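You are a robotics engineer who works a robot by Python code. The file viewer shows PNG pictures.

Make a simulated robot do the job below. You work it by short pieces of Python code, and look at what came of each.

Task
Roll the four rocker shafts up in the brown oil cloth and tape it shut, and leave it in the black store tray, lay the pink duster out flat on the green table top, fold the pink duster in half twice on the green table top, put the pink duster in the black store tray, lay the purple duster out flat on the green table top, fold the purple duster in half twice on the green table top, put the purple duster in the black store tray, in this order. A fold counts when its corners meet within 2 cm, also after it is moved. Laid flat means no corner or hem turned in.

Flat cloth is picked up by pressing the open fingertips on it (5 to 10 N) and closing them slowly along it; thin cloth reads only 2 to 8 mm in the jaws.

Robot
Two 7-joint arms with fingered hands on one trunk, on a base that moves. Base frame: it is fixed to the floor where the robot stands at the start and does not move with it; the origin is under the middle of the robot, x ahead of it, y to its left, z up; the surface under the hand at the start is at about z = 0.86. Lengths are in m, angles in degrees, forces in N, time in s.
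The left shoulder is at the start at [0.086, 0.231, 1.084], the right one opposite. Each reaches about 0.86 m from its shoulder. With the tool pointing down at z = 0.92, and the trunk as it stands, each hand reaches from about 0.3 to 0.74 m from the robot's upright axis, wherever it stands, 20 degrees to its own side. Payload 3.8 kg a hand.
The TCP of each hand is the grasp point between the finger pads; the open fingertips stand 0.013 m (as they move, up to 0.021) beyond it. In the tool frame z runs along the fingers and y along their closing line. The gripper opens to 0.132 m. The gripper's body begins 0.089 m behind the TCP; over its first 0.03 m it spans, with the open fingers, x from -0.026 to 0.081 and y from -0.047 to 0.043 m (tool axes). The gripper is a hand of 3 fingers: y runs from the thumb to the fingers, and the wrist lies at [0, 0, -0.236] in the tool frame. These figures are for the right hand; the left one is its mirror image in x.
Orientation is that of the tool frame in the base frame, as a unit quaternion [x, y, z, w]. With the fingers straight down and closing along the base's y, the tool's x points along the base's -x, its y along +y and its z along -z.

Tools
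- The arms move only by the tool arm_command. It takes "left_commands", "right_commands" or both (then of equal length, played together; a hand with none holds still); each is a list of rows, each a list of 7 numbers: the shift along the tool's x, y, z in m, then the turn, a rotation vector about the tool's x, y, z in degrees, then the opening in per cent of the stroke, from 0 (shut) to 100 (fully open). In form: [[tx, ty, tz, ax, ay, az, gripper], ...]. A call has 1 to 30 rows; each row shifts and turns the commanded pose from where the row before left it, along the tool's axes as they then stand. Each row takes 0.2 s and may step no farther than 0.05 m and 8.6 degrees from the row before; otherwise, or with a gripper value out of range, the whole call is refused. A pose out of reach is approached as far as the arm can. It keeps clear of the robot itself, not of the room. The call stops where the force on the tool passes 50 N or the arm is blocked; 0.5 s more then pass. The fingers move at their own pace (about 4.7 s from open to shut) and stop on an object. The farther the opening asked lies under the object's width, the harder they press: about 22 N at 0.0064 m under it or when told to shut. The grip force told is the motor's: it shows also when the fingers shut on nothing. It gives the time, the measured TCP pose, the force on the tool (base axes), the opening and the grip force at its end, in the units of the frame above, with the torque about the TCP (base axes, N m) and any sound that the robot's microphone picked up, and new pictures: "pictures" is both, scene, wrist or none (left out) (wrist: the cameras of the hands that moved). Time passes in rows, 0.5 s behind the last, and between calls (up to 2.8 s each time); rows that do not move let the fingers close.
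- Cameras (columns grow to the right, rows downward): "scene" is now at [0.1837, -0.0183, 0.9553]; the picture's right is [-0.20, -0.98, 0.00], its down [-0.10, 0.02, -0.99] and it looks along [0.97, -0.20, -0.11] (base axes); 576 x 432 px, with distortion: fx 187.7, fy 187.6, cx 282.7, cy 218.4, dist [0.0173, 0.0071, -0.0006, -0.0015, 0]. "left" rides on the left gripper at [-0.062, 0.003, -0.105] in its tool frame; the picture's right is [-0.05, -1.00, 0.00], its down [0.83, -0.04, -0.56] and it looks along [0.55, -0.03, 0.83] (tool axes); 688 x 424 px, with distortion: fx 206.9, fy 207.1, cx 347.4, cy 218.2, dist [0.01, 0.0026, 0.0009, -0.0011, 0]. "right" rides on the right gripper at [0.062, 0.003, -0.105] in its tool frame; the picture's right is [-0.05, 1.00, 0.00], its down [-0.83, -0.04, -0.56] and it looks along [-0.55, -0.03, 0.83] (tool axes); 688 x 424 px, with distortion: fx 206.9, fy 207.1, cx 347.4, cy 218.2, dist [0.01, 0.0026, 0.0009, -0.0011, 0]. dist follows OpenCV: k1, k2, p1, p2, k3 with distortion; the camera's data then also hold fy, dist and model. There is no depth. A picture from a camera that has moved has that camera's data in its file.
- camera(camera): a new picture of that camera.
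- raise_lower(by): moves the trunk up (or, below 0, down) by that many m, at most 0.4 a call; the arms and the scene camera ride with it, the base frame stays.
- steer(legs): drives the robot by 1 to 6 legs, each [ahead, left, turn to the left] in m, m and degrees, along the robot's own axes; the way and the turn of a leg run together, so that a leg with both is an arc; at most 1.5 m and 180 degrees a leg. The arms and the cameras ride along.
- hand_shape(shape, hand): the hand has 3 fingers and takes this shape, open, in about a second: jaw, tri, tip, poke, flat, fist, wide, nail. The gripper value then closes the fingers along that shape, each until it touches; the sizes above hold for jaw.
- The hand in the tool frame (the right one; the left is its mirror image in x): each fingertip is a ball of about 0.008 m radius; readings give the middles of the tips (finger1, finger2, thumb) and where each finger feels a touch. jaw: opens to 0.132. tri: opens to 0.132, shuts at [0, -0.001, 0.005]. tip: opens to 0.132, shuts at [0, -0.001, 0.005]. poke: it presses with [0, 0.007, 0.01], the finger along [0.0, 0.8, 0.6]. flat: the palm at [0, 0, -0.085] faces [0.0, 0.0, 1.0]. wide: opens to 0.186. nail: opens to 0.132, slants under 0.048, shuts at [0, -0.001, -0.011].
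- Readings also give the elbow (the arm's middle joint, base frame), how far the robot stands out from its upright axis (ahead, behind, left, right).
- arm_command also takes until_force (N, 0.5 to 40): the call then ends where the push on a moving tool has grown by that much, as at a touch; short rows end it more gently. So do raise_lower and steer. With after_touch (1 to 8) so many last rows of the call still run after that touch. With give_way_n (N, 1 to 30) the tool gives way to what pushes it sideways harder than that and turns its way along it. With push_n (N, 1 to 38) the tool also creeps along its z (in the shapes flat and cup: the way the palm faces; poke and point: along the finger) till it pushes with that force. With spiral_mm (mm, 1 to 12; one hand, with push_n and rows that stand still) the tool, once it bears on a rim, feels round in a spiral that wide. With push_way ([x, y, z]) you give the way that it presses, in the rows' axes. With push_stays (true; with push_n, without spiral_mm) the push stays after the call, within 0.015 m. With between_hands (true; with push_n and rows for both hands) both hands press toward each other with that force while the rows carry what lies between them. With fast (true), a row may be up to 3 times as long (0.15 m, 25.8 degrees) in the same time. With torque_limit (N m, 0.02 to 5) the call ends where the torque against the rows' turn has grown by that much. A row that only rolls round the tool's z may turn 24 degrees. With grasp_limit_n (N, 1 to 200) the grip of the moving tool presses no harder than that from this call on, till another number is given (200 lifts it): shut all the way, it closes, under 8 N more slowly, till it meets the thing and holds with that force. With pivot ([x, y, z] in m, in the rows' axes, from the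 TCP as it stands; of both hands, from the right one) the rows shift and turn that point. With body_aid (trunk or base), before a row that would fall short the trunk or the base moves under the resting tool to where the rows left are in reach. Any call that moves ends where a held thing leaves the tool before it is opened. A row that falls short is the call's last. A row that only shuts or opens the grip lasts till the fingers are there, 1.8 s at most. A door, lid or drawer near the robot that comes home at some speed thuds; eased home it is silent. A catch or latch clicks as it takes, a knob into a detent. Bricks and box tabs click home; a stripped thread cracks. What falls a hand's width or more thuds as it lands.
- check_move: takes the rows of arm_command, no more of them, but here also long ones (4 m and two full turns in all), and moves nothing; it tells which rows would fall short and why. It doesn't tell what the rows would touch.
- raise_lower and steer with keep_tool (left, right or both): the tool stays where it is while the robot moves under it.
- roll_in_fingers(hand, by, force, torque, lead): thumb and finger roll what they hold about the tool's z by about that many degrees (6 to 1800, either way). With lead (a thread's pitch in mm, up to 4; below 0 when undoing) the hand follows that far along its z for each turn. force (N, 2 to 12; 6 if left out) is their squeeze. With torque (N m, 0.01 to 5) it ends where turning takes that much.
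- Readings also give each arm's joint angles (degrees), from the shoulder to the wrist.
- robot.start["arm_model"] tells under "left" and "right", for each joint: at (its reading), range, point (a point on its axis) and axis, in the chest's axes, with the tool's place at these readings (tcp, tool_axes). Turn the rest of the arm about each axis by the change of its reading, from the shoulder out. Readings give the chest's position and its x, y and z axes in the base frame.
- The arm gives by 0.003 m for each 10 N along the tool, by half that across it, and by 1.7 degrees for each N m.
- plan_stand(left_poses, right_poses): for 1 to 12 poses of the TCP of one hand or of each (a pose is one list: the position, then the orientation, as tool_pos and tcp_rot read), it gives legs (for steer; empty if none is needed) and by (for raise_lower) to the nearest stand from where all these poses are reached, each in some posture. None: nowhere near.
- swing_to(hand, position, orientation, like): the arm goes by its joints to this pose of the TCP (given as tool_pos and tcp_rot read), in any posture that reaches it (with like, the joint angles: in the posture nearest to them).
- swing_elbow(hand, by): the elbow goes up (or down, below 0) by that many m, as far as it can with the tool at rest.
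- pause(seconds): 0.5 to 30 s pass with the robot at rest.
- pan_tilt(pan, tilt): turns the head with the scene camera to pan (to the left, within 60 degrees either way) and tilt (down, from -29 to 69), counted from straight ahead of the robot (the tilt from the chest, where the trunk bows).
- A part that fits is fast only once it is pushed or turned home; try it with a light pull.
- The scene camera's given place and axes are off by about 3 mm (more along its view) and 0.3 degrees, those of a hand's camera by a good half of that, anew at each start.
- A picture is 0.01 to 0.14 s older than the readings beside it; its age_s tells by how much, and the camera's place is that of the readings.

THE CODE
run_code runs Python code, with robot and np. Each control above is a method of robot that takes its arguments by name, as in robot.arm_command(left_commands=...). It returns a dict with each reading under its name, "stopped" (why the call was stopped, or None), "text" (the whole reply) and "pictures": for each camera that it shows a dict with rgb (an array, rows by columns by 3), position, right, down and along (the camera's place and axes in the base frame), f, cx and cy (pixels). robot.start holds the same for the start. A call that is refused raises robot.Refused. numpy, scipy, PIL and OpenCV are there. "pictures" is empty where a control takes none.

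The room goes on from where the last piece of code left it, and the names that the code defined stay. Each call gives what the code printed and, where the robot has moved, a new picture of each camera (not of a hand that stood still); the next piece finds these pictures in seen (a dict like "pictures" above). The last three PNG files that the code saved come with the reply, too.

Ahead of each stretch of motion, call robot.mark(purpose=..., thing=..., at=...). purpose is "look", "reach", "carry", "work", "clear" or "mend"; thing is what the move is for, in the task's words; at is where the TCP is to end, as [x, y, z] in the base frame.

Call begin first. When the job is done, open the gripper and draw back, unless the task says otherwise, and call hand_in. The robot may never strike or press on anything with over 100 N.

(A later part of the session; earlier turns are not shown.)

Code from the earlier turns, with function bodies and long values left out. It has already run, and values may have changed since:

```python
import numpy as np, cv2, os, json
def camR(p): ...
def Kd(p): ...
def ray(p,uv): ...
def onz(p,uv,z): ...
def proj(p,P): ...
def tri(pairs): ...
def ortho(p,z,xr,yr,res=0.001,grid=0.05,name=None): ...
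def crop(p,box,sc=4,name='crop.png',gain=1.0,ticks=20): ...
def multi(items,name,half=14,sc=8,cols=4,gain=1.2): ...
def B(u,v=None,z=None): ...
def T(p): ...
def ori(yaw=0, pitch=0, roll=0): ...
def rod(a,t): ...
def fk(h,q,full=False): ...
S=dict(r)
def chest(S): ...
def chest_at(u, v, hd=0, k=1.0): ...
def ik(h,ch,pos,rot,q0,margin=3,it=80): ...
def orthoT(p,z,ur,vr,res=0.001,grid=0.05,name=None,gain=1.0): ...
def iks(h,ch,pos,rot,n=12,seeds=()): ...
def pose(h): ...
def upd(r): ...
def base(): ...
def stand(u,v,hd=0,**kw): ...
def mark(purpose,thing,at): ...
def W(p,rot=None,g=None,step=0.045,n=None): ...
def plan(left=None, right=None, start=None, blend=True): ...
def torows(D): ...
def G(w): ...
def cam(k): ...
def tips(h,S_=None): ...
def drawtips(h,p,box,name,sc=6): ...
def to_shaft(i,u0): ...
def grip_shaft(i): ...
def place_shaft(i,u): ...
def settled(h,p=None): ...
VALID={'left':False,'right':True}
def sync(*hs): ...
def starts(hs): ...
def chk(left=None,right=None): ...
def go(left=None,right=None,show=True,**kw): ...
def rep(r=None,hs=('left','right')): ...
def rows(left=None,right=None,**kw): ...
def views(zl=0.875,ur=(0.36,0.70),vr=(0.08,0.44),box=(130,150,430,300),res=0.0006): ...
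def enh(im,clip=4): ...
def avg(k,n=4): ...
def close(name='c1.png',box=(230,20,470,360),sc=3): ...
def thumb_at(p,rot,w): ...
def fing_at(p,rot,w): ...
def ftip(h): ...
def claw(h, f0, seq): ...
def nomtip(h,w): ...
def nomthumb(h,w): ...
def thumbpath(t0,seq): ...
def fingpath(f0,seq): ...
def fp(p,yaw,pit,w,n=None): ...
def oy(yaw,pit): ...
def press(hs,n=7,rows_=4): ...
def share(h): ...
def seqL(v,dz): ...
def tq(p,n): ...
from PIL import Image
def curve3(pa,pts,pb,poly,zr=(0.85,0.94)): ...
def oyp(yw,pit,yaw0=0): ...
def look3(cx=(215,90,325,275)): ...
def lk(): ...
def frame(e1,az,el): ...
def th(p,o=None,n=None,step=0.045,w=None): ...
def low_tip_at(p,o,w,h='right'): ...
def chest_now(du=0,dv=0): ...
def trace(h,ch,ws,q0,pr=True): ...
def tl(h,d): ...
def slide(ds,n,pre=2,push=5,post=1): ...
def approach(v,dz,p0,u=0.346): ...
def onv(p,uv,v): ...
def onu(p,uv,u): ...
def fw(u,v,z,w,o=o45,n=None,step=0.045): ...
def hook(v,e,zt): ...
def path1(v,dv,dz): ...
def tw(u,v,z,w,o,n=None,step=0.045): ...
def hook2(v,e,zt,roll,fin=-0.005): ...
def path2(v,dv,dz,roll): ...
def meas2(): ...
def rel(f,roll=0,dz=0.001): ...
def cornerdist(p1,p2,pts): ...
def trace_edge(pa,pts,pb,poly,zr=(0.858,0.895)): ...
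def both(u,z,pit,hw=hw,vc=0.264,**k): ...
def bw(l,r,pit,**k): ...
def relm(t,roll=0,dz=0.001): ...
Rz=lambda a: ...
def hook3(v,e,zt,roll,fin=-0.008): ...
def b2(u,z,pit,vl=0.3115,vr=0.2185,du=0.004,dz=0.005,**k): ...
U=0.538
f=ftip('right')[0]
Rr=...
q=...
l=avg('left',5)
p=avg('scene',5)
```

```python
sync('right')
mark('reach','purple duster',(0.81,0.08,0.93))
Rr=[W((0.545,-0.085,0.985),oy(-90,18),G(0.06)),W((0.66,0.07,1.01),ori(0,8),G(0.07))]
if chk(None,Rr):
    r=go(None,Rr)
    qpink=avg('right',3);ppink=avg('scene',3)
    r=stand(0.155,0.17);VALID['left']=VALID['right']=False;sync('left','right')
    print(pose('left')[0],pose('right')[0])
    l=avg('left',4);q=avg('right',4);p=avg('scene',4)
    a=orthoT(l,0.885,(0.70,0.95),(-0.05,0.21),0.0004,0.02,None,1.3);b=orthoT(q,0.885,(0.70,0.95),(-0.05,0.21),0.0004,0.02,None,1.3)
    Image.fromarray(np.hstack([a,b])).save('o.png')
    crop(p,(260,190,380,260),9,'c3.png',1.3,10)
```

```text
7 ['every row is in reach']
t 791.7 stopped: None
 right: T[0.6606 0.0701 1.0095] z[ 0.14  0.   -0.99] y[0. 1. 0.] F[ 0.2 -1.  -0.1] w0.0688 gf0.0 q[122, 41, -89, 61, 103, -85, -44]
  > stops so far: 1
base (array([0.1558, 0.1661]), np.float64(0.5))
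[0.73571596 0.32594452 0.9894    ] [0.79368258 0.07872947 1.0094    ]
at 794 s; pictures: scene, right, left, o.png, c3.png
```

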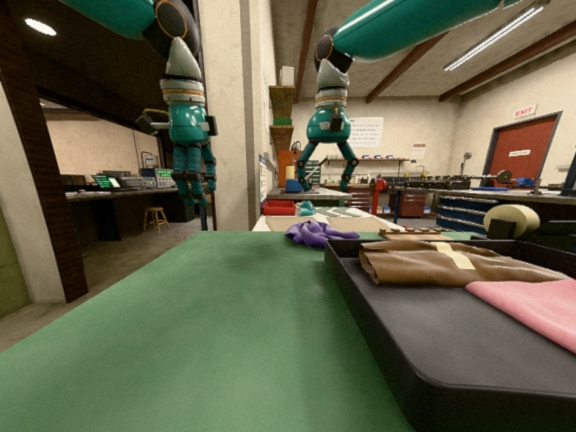

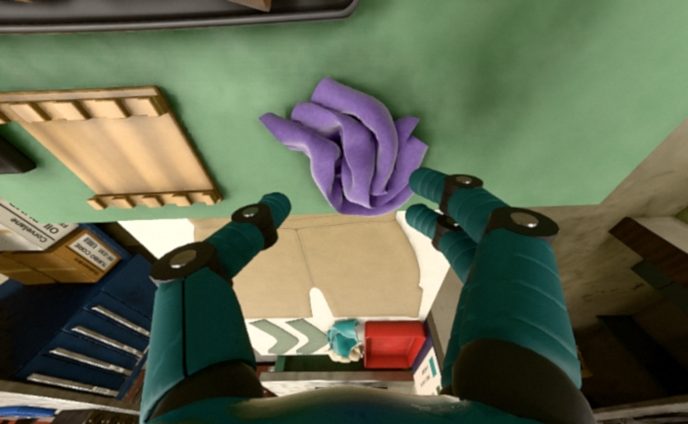

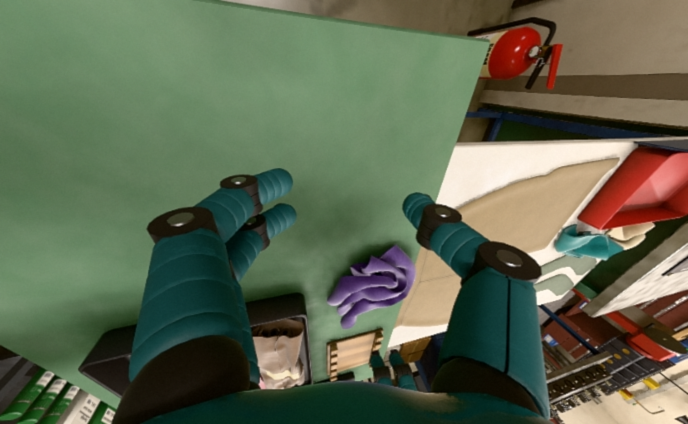

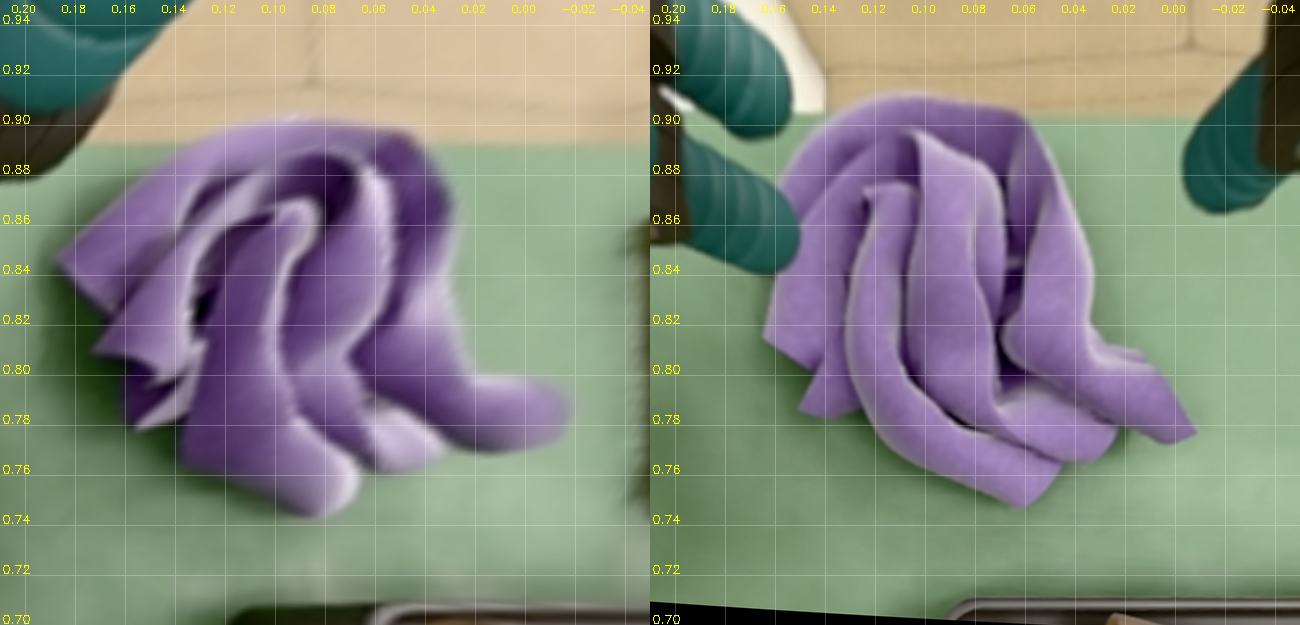

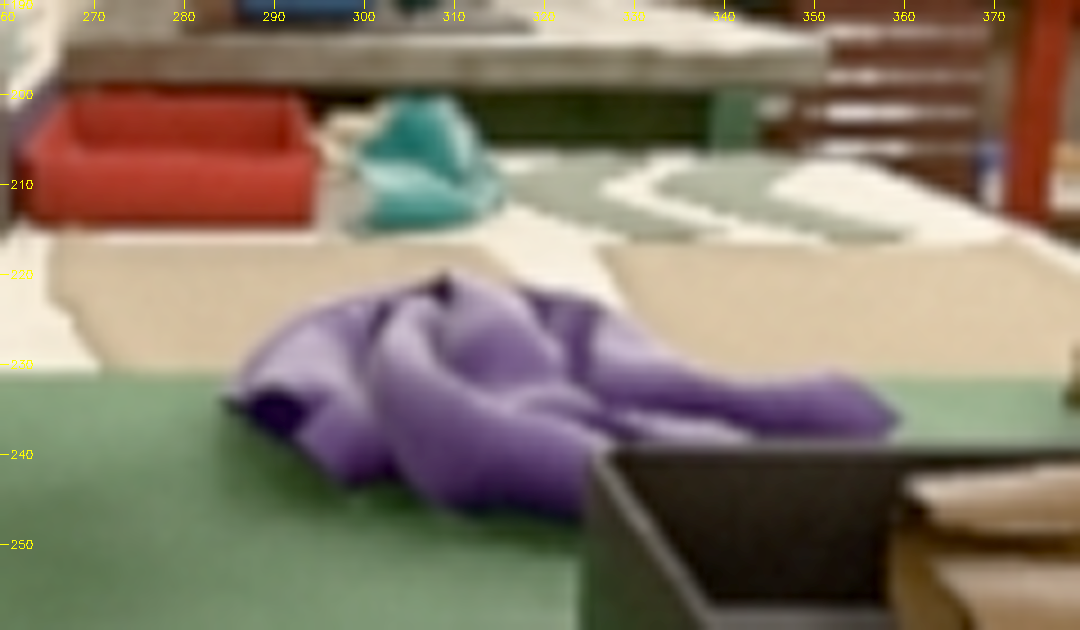

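```python
crop(q,(250,65,440,225),6,'c1.png',1.3,10);crop(l,(320,238,425,335),10,'c2.png',1.3,10)
a=crop(qpink,(150,0,500,250),2,None,1.2,20);Image.fromarray(qpink['rgb']).resize((1376,848)).save('c3.png')
```

```text
at 794 s; pictures: c1.png, c2.png, c3.png
```

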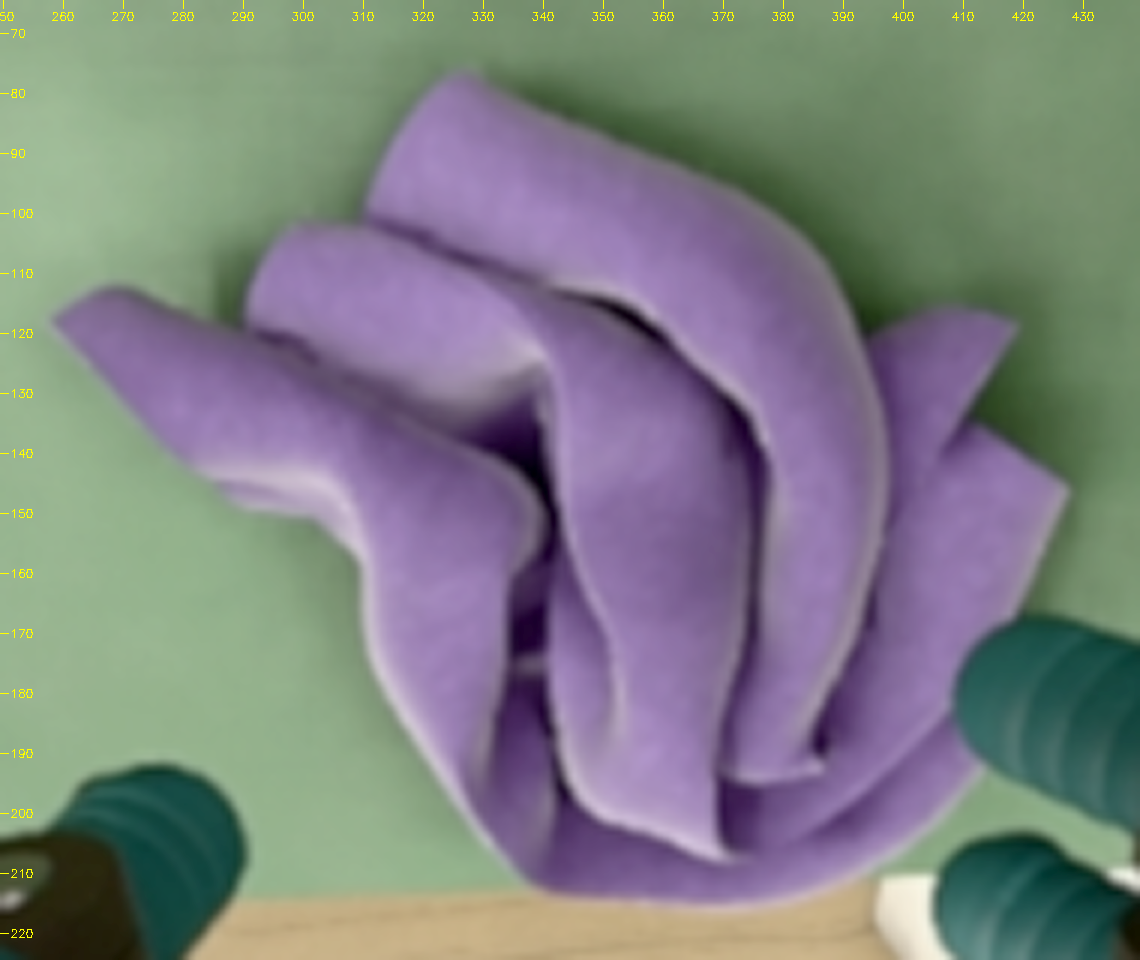

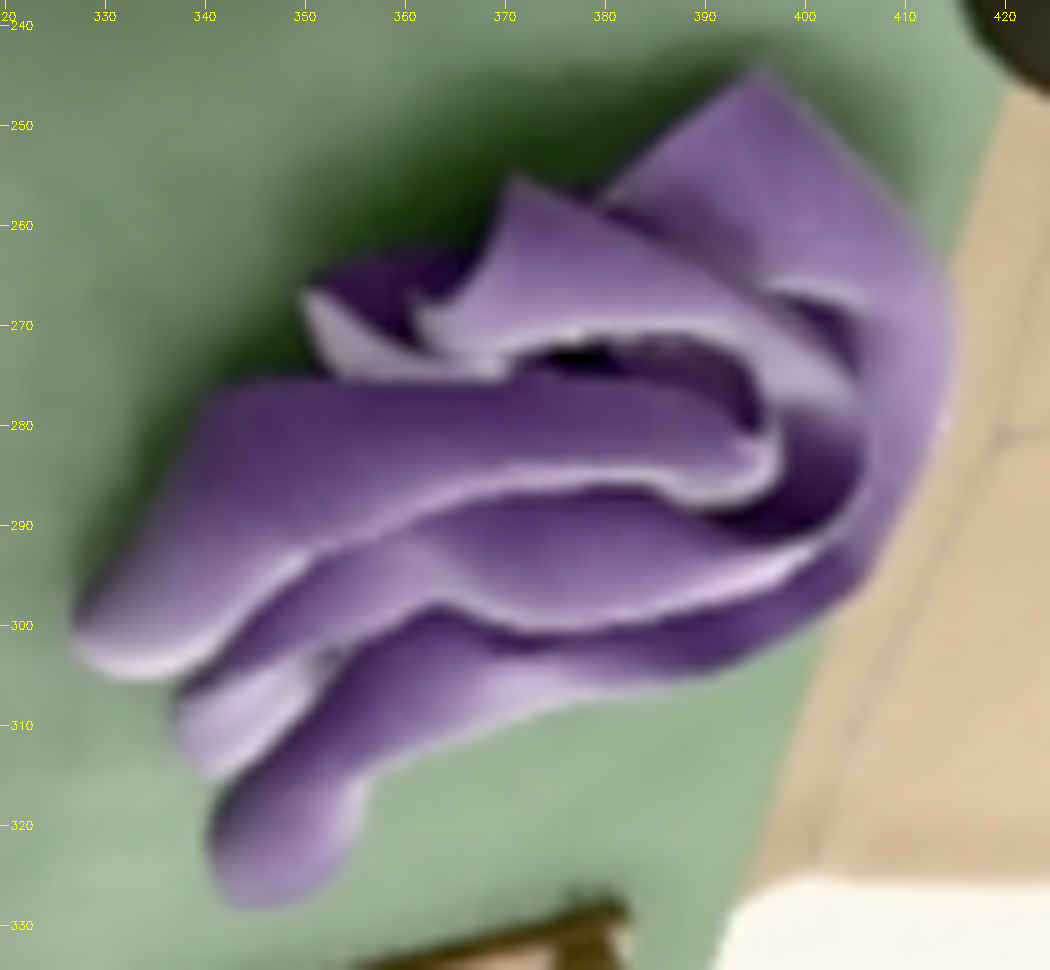

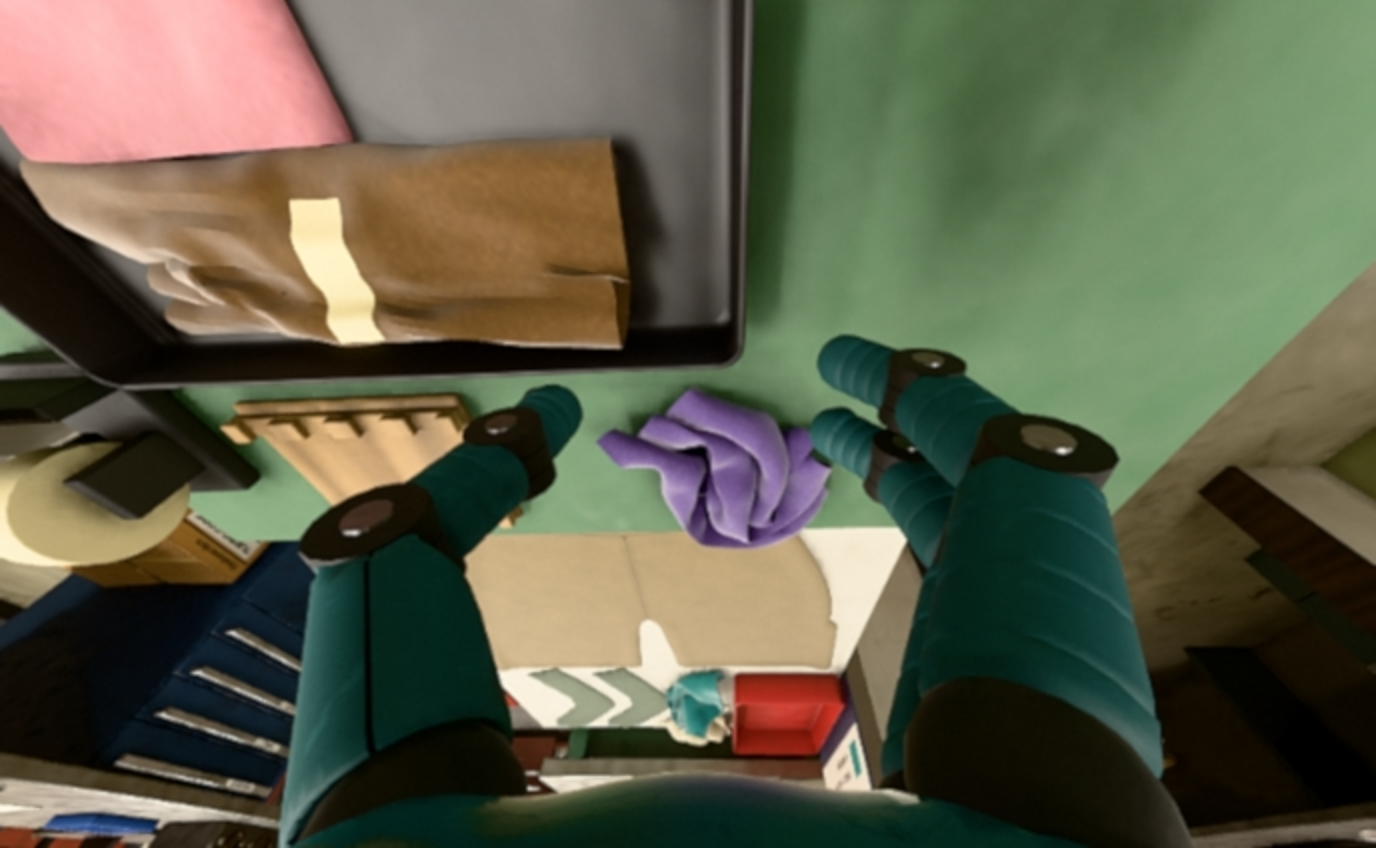

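```python
for n,pr in {'far-left':[(l,(396,244)),(p,(283.5,234))],'mid':[(l,(371,255)),(q,(427.5,146))],'near':[(l,(350,267)),(q,(419,118.5))],
  'lobe tip':[(q,(258.5,118)),(p,(359.5,236))],'lobe tip2':[(q,(258.5,118)),(qpink,(299,220))],'lobe top':[(q,(269,112)),(qpink,(306,215))],'lobe top2':[(q,(269,112)),(p,(352,231.5))],
  'table far edge':[(q,(300,214)),(p,(330,231))]}.items():
    x,e=tri(pr);print(n,T(x).round(4),e)
for uv in [(396,244),(379,259),(411,262)]: print(uv,[T(onz(l,uv,z)).round(3) for z in(0.865,0.875,0.885)])
crop(p,(275,222,305,250),30,'c3.png',1.6,5);crop(p,(325,222,370,245),24,'c2.png',1.6,5);crop(q,(250,100,330,170),13,'c1.png',1.3,10)
```

```text
far-left [0.8604 0.1705 0.8666] [0.0002, 0.0002]
mid [0.8152 0.1665 0.8793] [0.0022, 0.0022]
near [0.7833 0.1509 0.8823] [0.0036, 0.0036]
lobe tip [ 0.7765 -0.0079  0.8869] [0.0005, 0.0005]
lobe tip2 [ 0.7751 -0.0044  0.8916] [0.0011, 0.0011]
lobe top [0.772  0.005  0.8852] [0.0011, 0.0011]
lobe top2 [0.7689 0.011  0.9004] [0.0018, 0.0018]
table far edge [0.9265 0.0103 0.858 ] [0.0126, 0.0126]
(396, 244) [array([0.862, 0.169, 0.865]), array([0.855, 0.178, 0.875]), array([0.848, 0.188, 0.885])]
(379, 259) [array([0.836, 0.14 , 0.865]), array([0.83 , 0.151, 0.875]), array([0.824, 0.162, 0.885])]
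(411, 262) [array([0.902, 0.119, 0.865]), array([0.893, 0.131, 0.875]), array([0.884, 0.143, 0.885])]
at 794 s; pictures: c3.png, c2.png, c1.png
```

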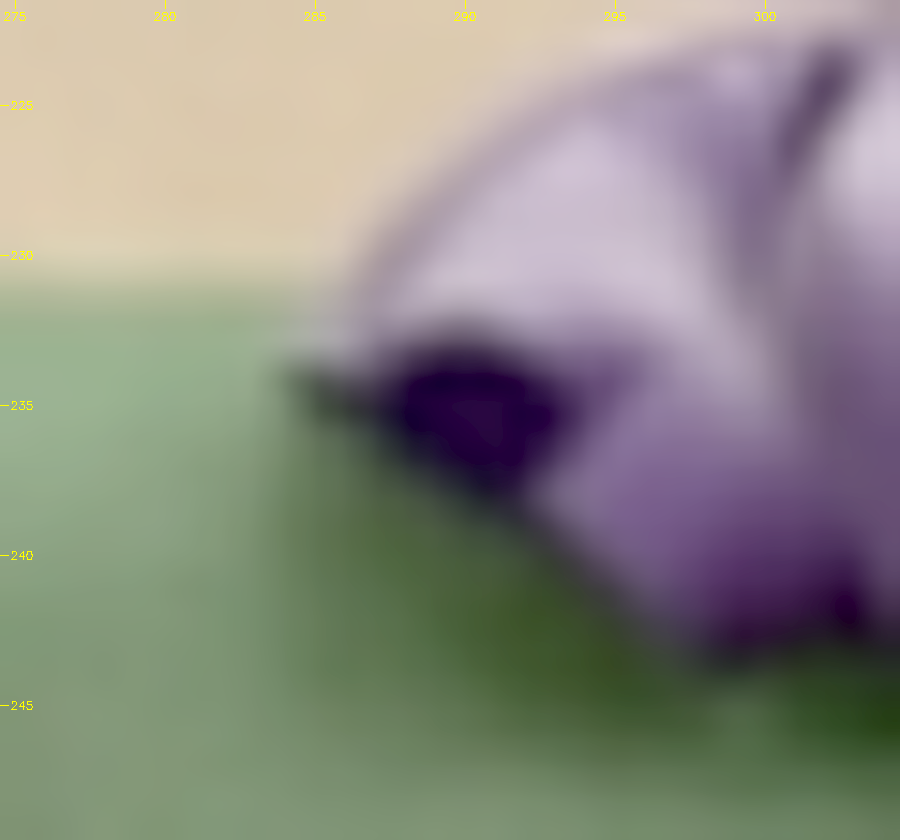

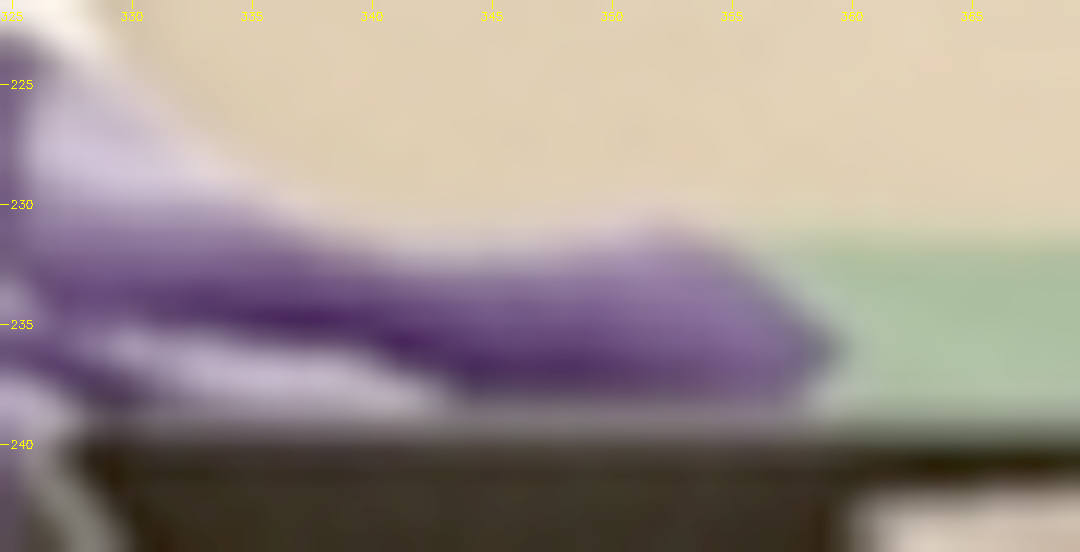

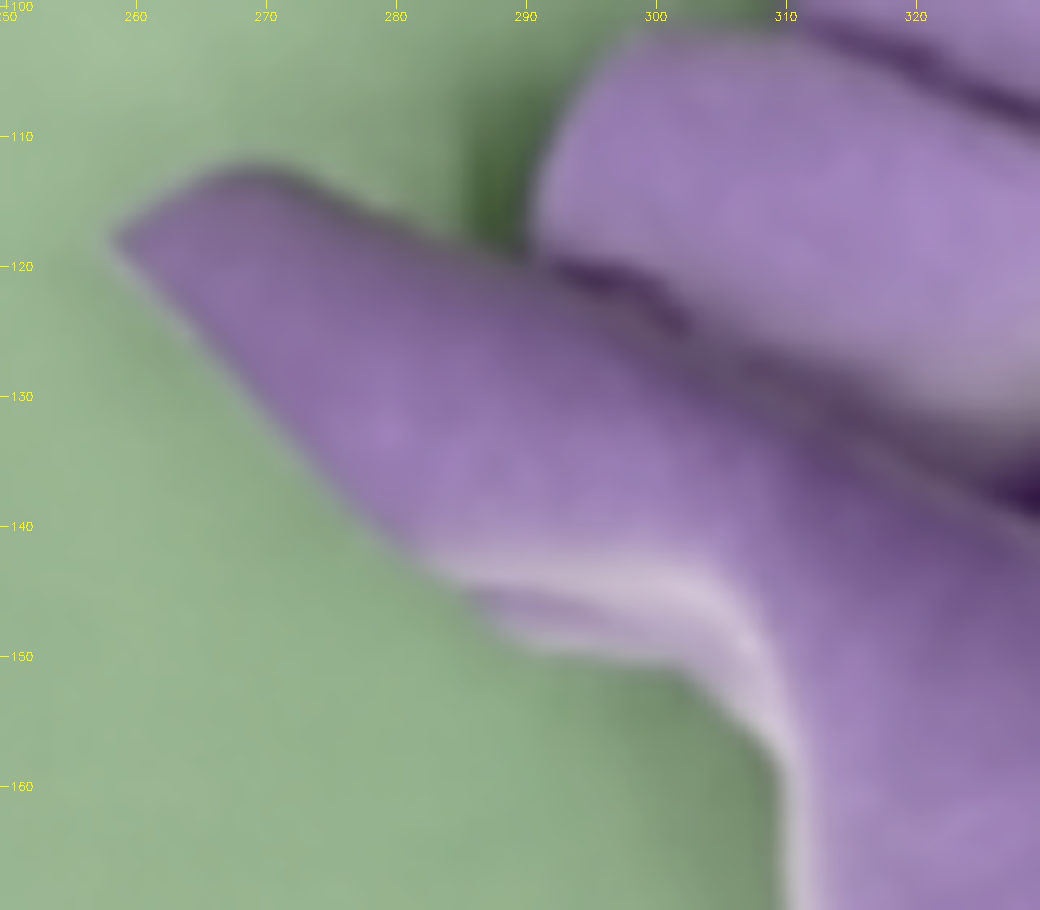

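```python
for yaw,pit,roll in [(180,0,0),(180,10,0),(180,15,-10),(150,15,-10),(135,20,-10),(90,20,-10)]:
    print(yaw,pit,roll,end=' ');chk([W((0.80,0.25,0.97),ori(120,15)),W((0.858,0.165,0.872),ori(yaw,pit,roll))],None)
for yaw,pit in [(60,0),(90,0),(60,10)]:
    print(yaw,pit,end=' ');chk(None,[W((0.78,0.005,0.885),ori(yaw,pit))])
print([x for x in S['text'].split('\n') if 'stands' in x or 'chest' in x or 'trunk' in x])
print({h:[j['range'] for j in robot.start['arm_model'][h]['joints']] if 'joints' in robot.start['arm_model'][h] else list(robot.start['arm_model'][h].keys()) for h in('left','right')})
```

```text
180 0 0 12 ['left hand would fall short: row 9, 10, 11, 12 (row 9: the arm is stretched; short by 0.007 m and 3.0 degrees; no clear posture reaches the last pose from here; it does with the base 0.071 m ahead and -0.071 to the left and the trunk moved by -0.15; it does with the tool turned by [-25.0, -17.0, 0.0] degrees about the base axes; with body_aid the robot looks for a place from which the rows are in reach)']
180 10 0 12 ['left hand would fall short: row 11, 12 (row 11: the arm is stretched; short by 0.008 m and 3.0 degrees; the last pose is in reach with the trunk moved by -0.05 m; with body_aid the robot looks for a place from which the rows are in reach)']
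180 15 -10 12 ['every row is in reach']
150 15 -10 9 ['every row is in reach']
135 20 -10 8 ['every row is in reach']
90 20 -10 8 ['every row is in reach']
60 0 8 ['every row is in reach']
90 0 12 ['every row is in reach']
60 10 8 ['every row is in reach']
['trunk travel left (down, up): [-0.425, 0.056]', 'stands out: [0.66, 0.28, 0.46, 0.36]', 'chest position: [0.2044, 0.1357, 1.1284]', 'chest axes: [[0.9269, -0.1551, -0.3418], [0.165, 0.9863, 0.0], [0.3371, -0.0564, 0.9398]]']
{'left': ['at', 'range', 'point', 'axis', 'slides', 'tcp', 'tool_axes', 'ax'], 'right': ['at', 'range', 'point', 'axis', 'slides', 'tcp', 'tool_axes', 'ax']}
at 794 s; pictures: scene
```

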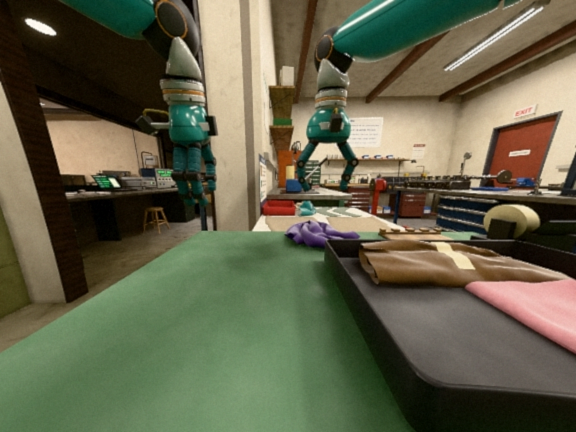

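```python
sync('left','right')
oLp=ori(172,7,-28);oRp=ori(65,0)
L=[W((0.80,0.24,0.965),ori(135,10,-12),G(0.045)),tw(0.864,0.195,0.895,0.04,oLp)]
Rr=[W((0.785,0.03,0.97),ori(35,4),G(0.05)),W((0.780,0.003,0.93),oRp,G(0.045))]
mark('reach','purple duster',(0.858,0.16,0.875))
if chk(L+[tw(0.861,0.16,0.865,0.01,oLp)],Rr+[W((0.78,0.003,0.885))]):
    r=go(L,Rr)
    l2=avg('left',3);q2=avg('right',3);p2=avg('scene',3)
    crop(l2,(230,70,480,290),4,'c1.png',1.3,10);crop(q2,(230,70,480,290),4,'c2.png',1.3,10);crop(p2,(250,170,390,260),8,'c3.png',1.3,10)
```

```text
14 ['left hand would fall short: row 14 (row 14: the arm is stretched; short by 0.021 m and 0.0 degrees; the last pose is in reach with the trunk moved by -0.05 m; with body_aid the robot looks for a place from which the rows are in reach)']
at 794 s; pictures: scene
```

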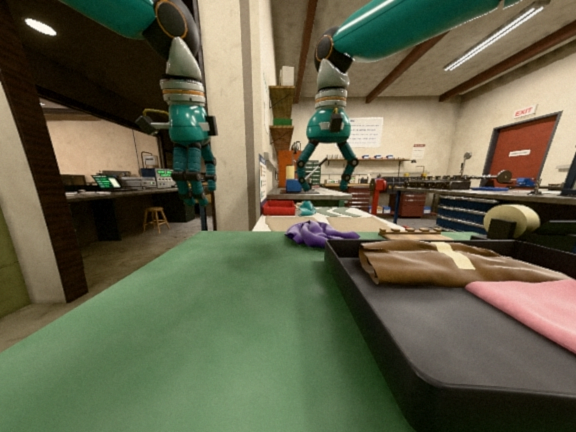

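```python
oLp=ori(172,15,-26)
L=[W((0.80,0.24,0.965),ori(135,14,-12),G(0.045)),tw(0.864,0.195,0.895,0.04,oLp)]
if chk(L+[tw(0.861,0.155,0.865,0.01,oLp)],Rr+[W((0.78,0.003,0.885))]):
    r=go(L,Rr)
    l2=avg('left',3);q2=avg('right',3);p2=avg('scene',3)
    crop(l2,(230,70,480,290),4,'c1.png',1.3,10);crop(q2,(230,70,480,290),4,'c2.png',1.3,10);crop(p2,(250,170,390,260),8,'c3.png',1.3,10)
    print(T(tips('left')),T(tips('right')))
```

```text
14 ['every row is in reach']
t 796.7 stopped: None
 left: T[0.8591 0.1711 0.9098] z[ 0.26 -0.42 -0.87] y[-0.13 -0.91  0.4 ] F[ 0.2 -0.3 -0.2] w0.0392 gf0.0 q[112, 32, -94, 48, -60, 53, 116]
 right: T[0.7806 0.0031 0.93  ] z[ 0. -0. -1.] y[-0.91  0.42 -0.  ] F[ 0.4 -0.6 -0.2] w0.0455 gf0.0 q[111, 47, -85, 63, 101, -86, -116]
  > stops so far: 1
[[0.84538882 0.14364089 0.91171264]
 [0.86778048 0.14359889 0.91954474]
 [0.86454374 0.19582194 0.89484886]] [[ 0.74857353  0.00461445  0.92455857]
 [ 0.75808947  0.02599632  0.92493622]
 [ 0.80934644 -0.01056015  0.92585654]]
at 797 s; pictures: scene, right, left, c1.png, c2.png, c3.png
```

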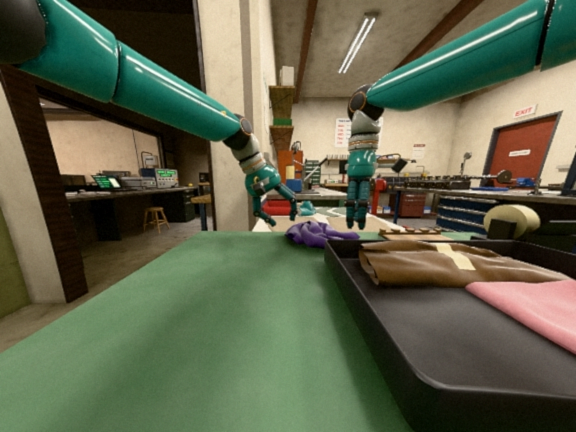

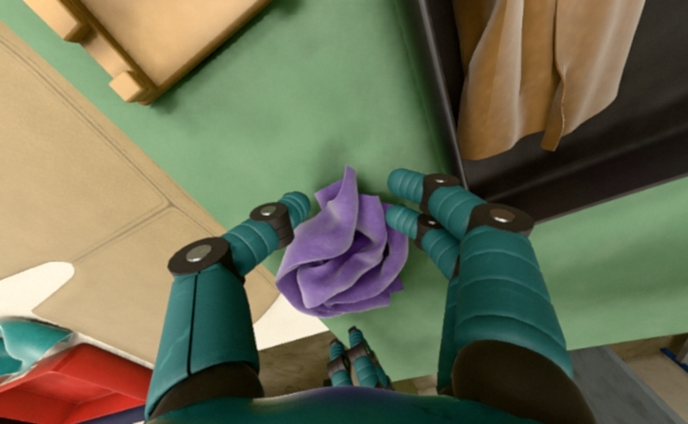

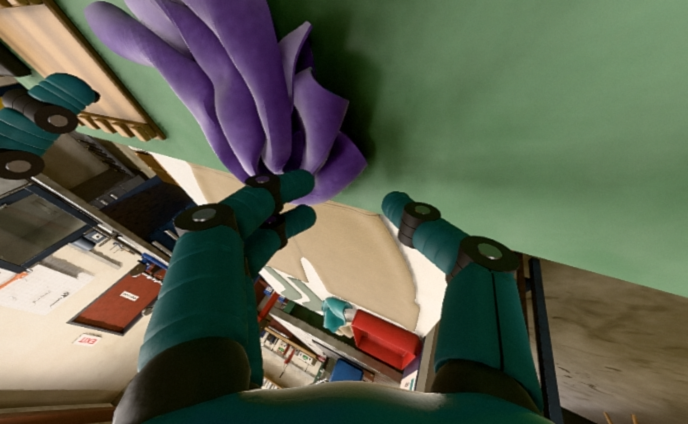

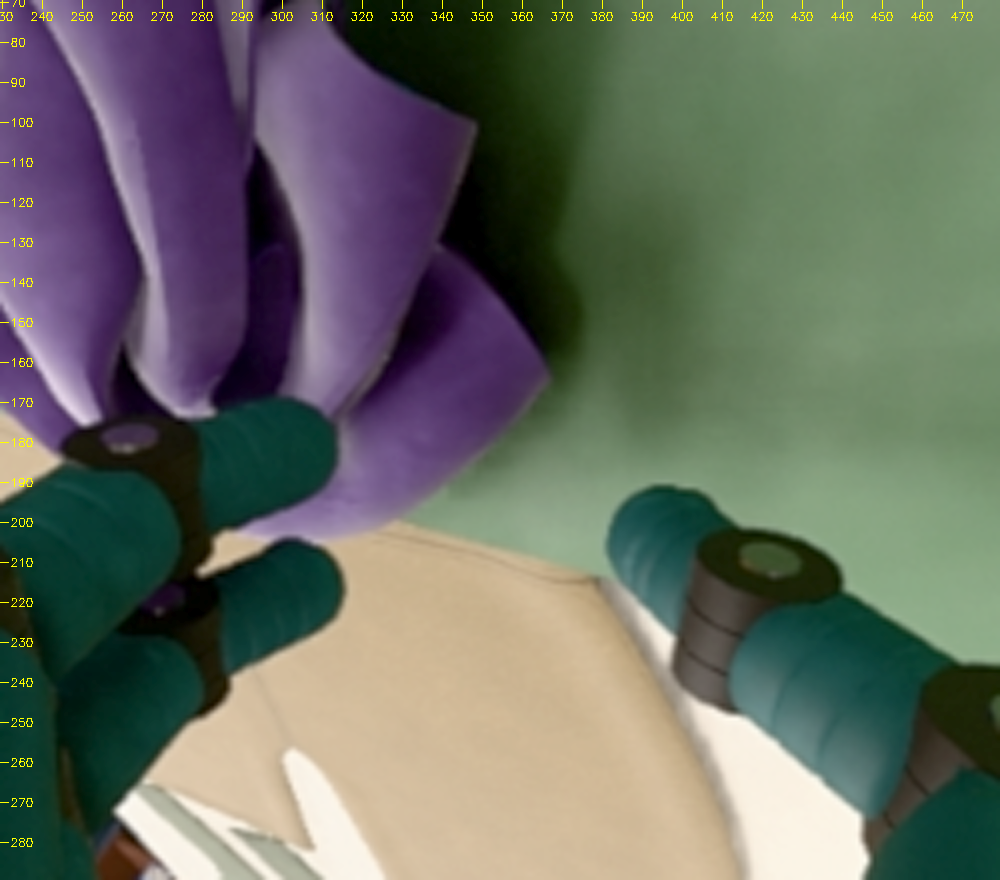

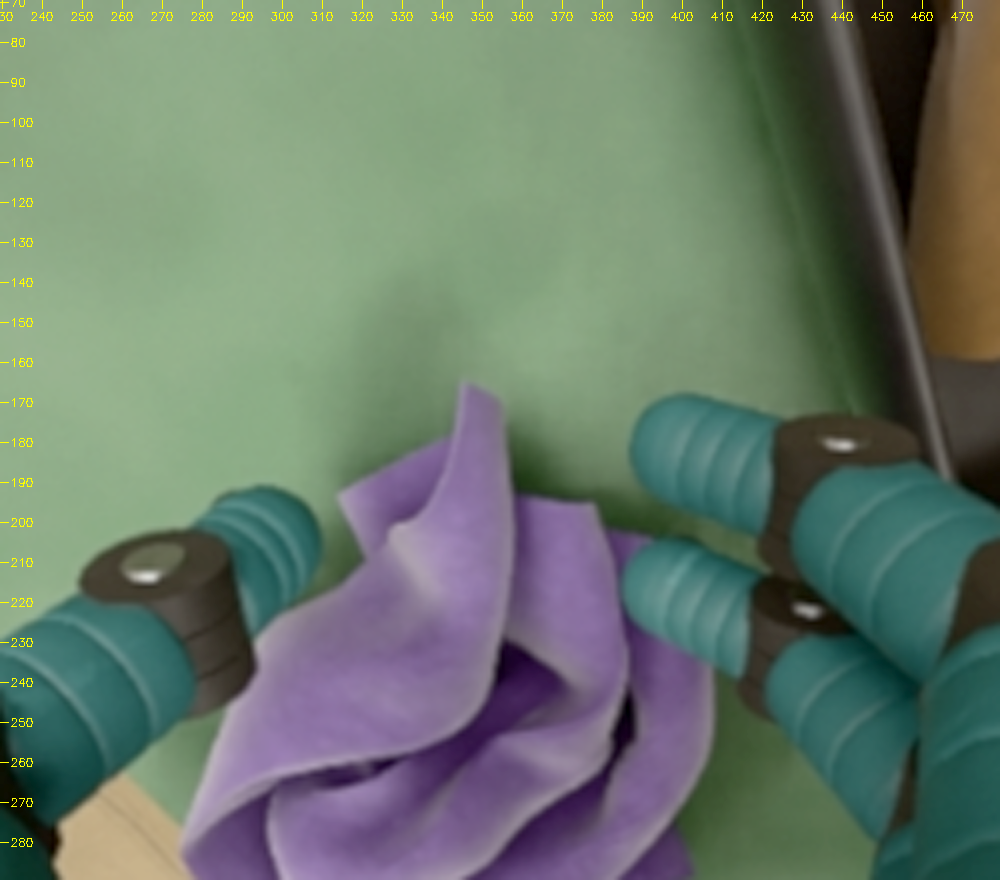

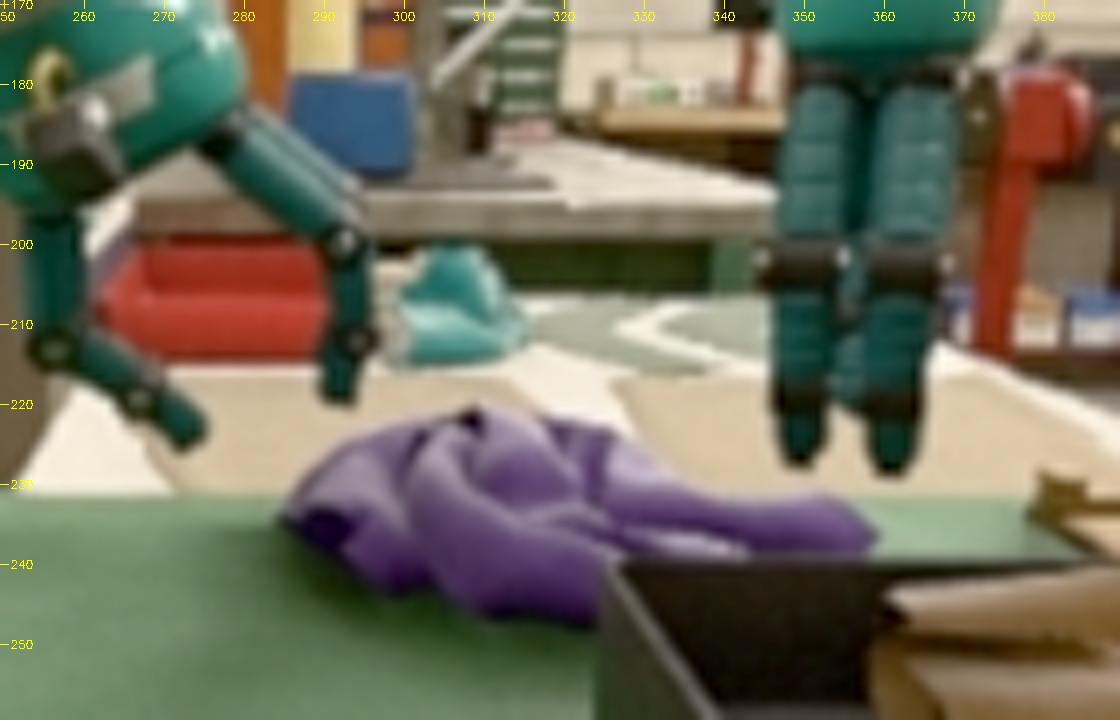

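```python
for n,pr in {'far-left':[(l,(396,244)),(l2,(367,164))],'mid':[(l,(371,255)),(l2,(349,100))],'hem pt':[(l,(379,259)),(l2,(341,131))],
  'lobe tip':[(q,(258.5,118)),(q2,(346,165))],'lobe top':[(q,(269,112)),(q2,(355,170))],'lobe knee':[(q,(283,143)),(q2,(327,202))],'corner':[(q,(289,148.5)),(q2,(314,193))]}.items():
    x,e=tri(pr);print(n,T(x).round(4),e)
print(T(onz(q2,(314,193),0.863)))
# dense-ish height of the left tip sheet
for uv in [(350,183),(335,197),(315,204)]:
    print(uv,[(z,T(onz(l2,uv,z)).round(3)[:2],proj(l,onz(l2,uv,z)).round(0)) for z in(0.865,0.875,0.885,0.895)])
```

```text
far-left [0.865  0.1638 0.8598] [0.0002, 0.0002]
mid [0.8172 0.1578 0.8701] [0.0001, 0.0001]
hem pt [0.8286 0.1564 0.8805] [0.0015, 0.0015]
lobe tip [ 0.7771 -0.0074  0.887 ] [0.0006, 0.0006]
lobe top [0.7742 0.0018 0.8793] [0.0005, 0.0005]
lobe knee [0.8028 0.0108 0.8905] [0.0018, 0.0018]
corner [0.8181 0.0083 0.8661] [0.001, 0.001]
[0.8203619  0.00955777 0.863     ]
(350, 183) [(0.865, array([0.883, 0.151]), array([405., 250.])), (0.875, array([0.873, 0.156]), array([404., 253.])), (0.885, array([0.864, 0.161]), array([402., 256.])), (0.895, array([0.855, 0.166]), array([401., 259.]))]
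(335, 197) [(0.865, array([0.904, 0.133]), array([414., 256.])), (0.875, array([0.893, 0.14 ]), array([412., 258.])), (0.885, array([0.882, 0.147]), array([410., 260.])), (0.895, array([0.871, 0.154]), array([408., 263.]))]
(315, 204) [(0.865, array([0.922, 0.107]), array([419., 265.])), (0.875, array([0.909, 0.116]), array([417., 266.])), (0.885, array([0.897, 0.125]), array([415., 268.])), (0.895, array([0.885, 0.134]), array([413., 270.]))]
at 797 s; pictures: none, as the robot has not moved
```

```python
oLp=ori(140,15,-26);oRp=ori(72,0)
L=[tw(0.887,0.175,0.893,0.030,oLp,n=4),tw(0.887,0.172,0.868,0.030,oLp,n=4)]
Rr=[W((0.781,0.000,0.91),oRp,G(0.032),n=4),W((0.781,0.001,0.883),oRp,G(0.032),n=4)]
if chk(L,Rr):
    r=go(L,Rr,until_force=6)
    l2=avg('left',2);q2=avg('right',2);p2=avg('scene',2)
    crop(l2,(260,110,440,260),6,'c1.png',1.4,10);crop(q2,(260,110,440,260),6,'c2.png',1.3,10);crop(p2,(250,170,390,260),8,'c3.png',1.3,10)
    print(T(tips('left')),T(tips('right')))
```

```text
8 ['every row is in reach']
t 798.9 stopped: None
 left: T[0.8712 0.1555 0.8755] z[ 0.26 -0.42 -0.87] y[-0.62 -0.76  0.19] F[ 0.2 -0.3  0.2] w0.0292 gf0.2 q[108, 24, -89, 35, -62, 54, 79]
 right: T[7.818e-01 3.000e-04 8.827e-01] z[ 0. -0. -1.] y[-0.95  0.31 -0.  ] F[ 0.5 -0.6  0. ] w0.0322 gf0.0 q[107, 46, -86, 63, 100, -81, -123]
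  > stops so far: 1
[[0.84882854 0.14201039 0.86974901]
 [0.86656426 0.12985567 0.88020449]
 [0.88732967 0.1720478  0.86743455]] [[ 0.75508643 -0.00404621  0.87737169]
 [ 0.76260065  0.01937901  0.87744606]
 [ 0.80566019 -0.00745467  0.87914296]]
at 799 s; pictures: scene, right, left, c1.png, c2.png, c3.png
```

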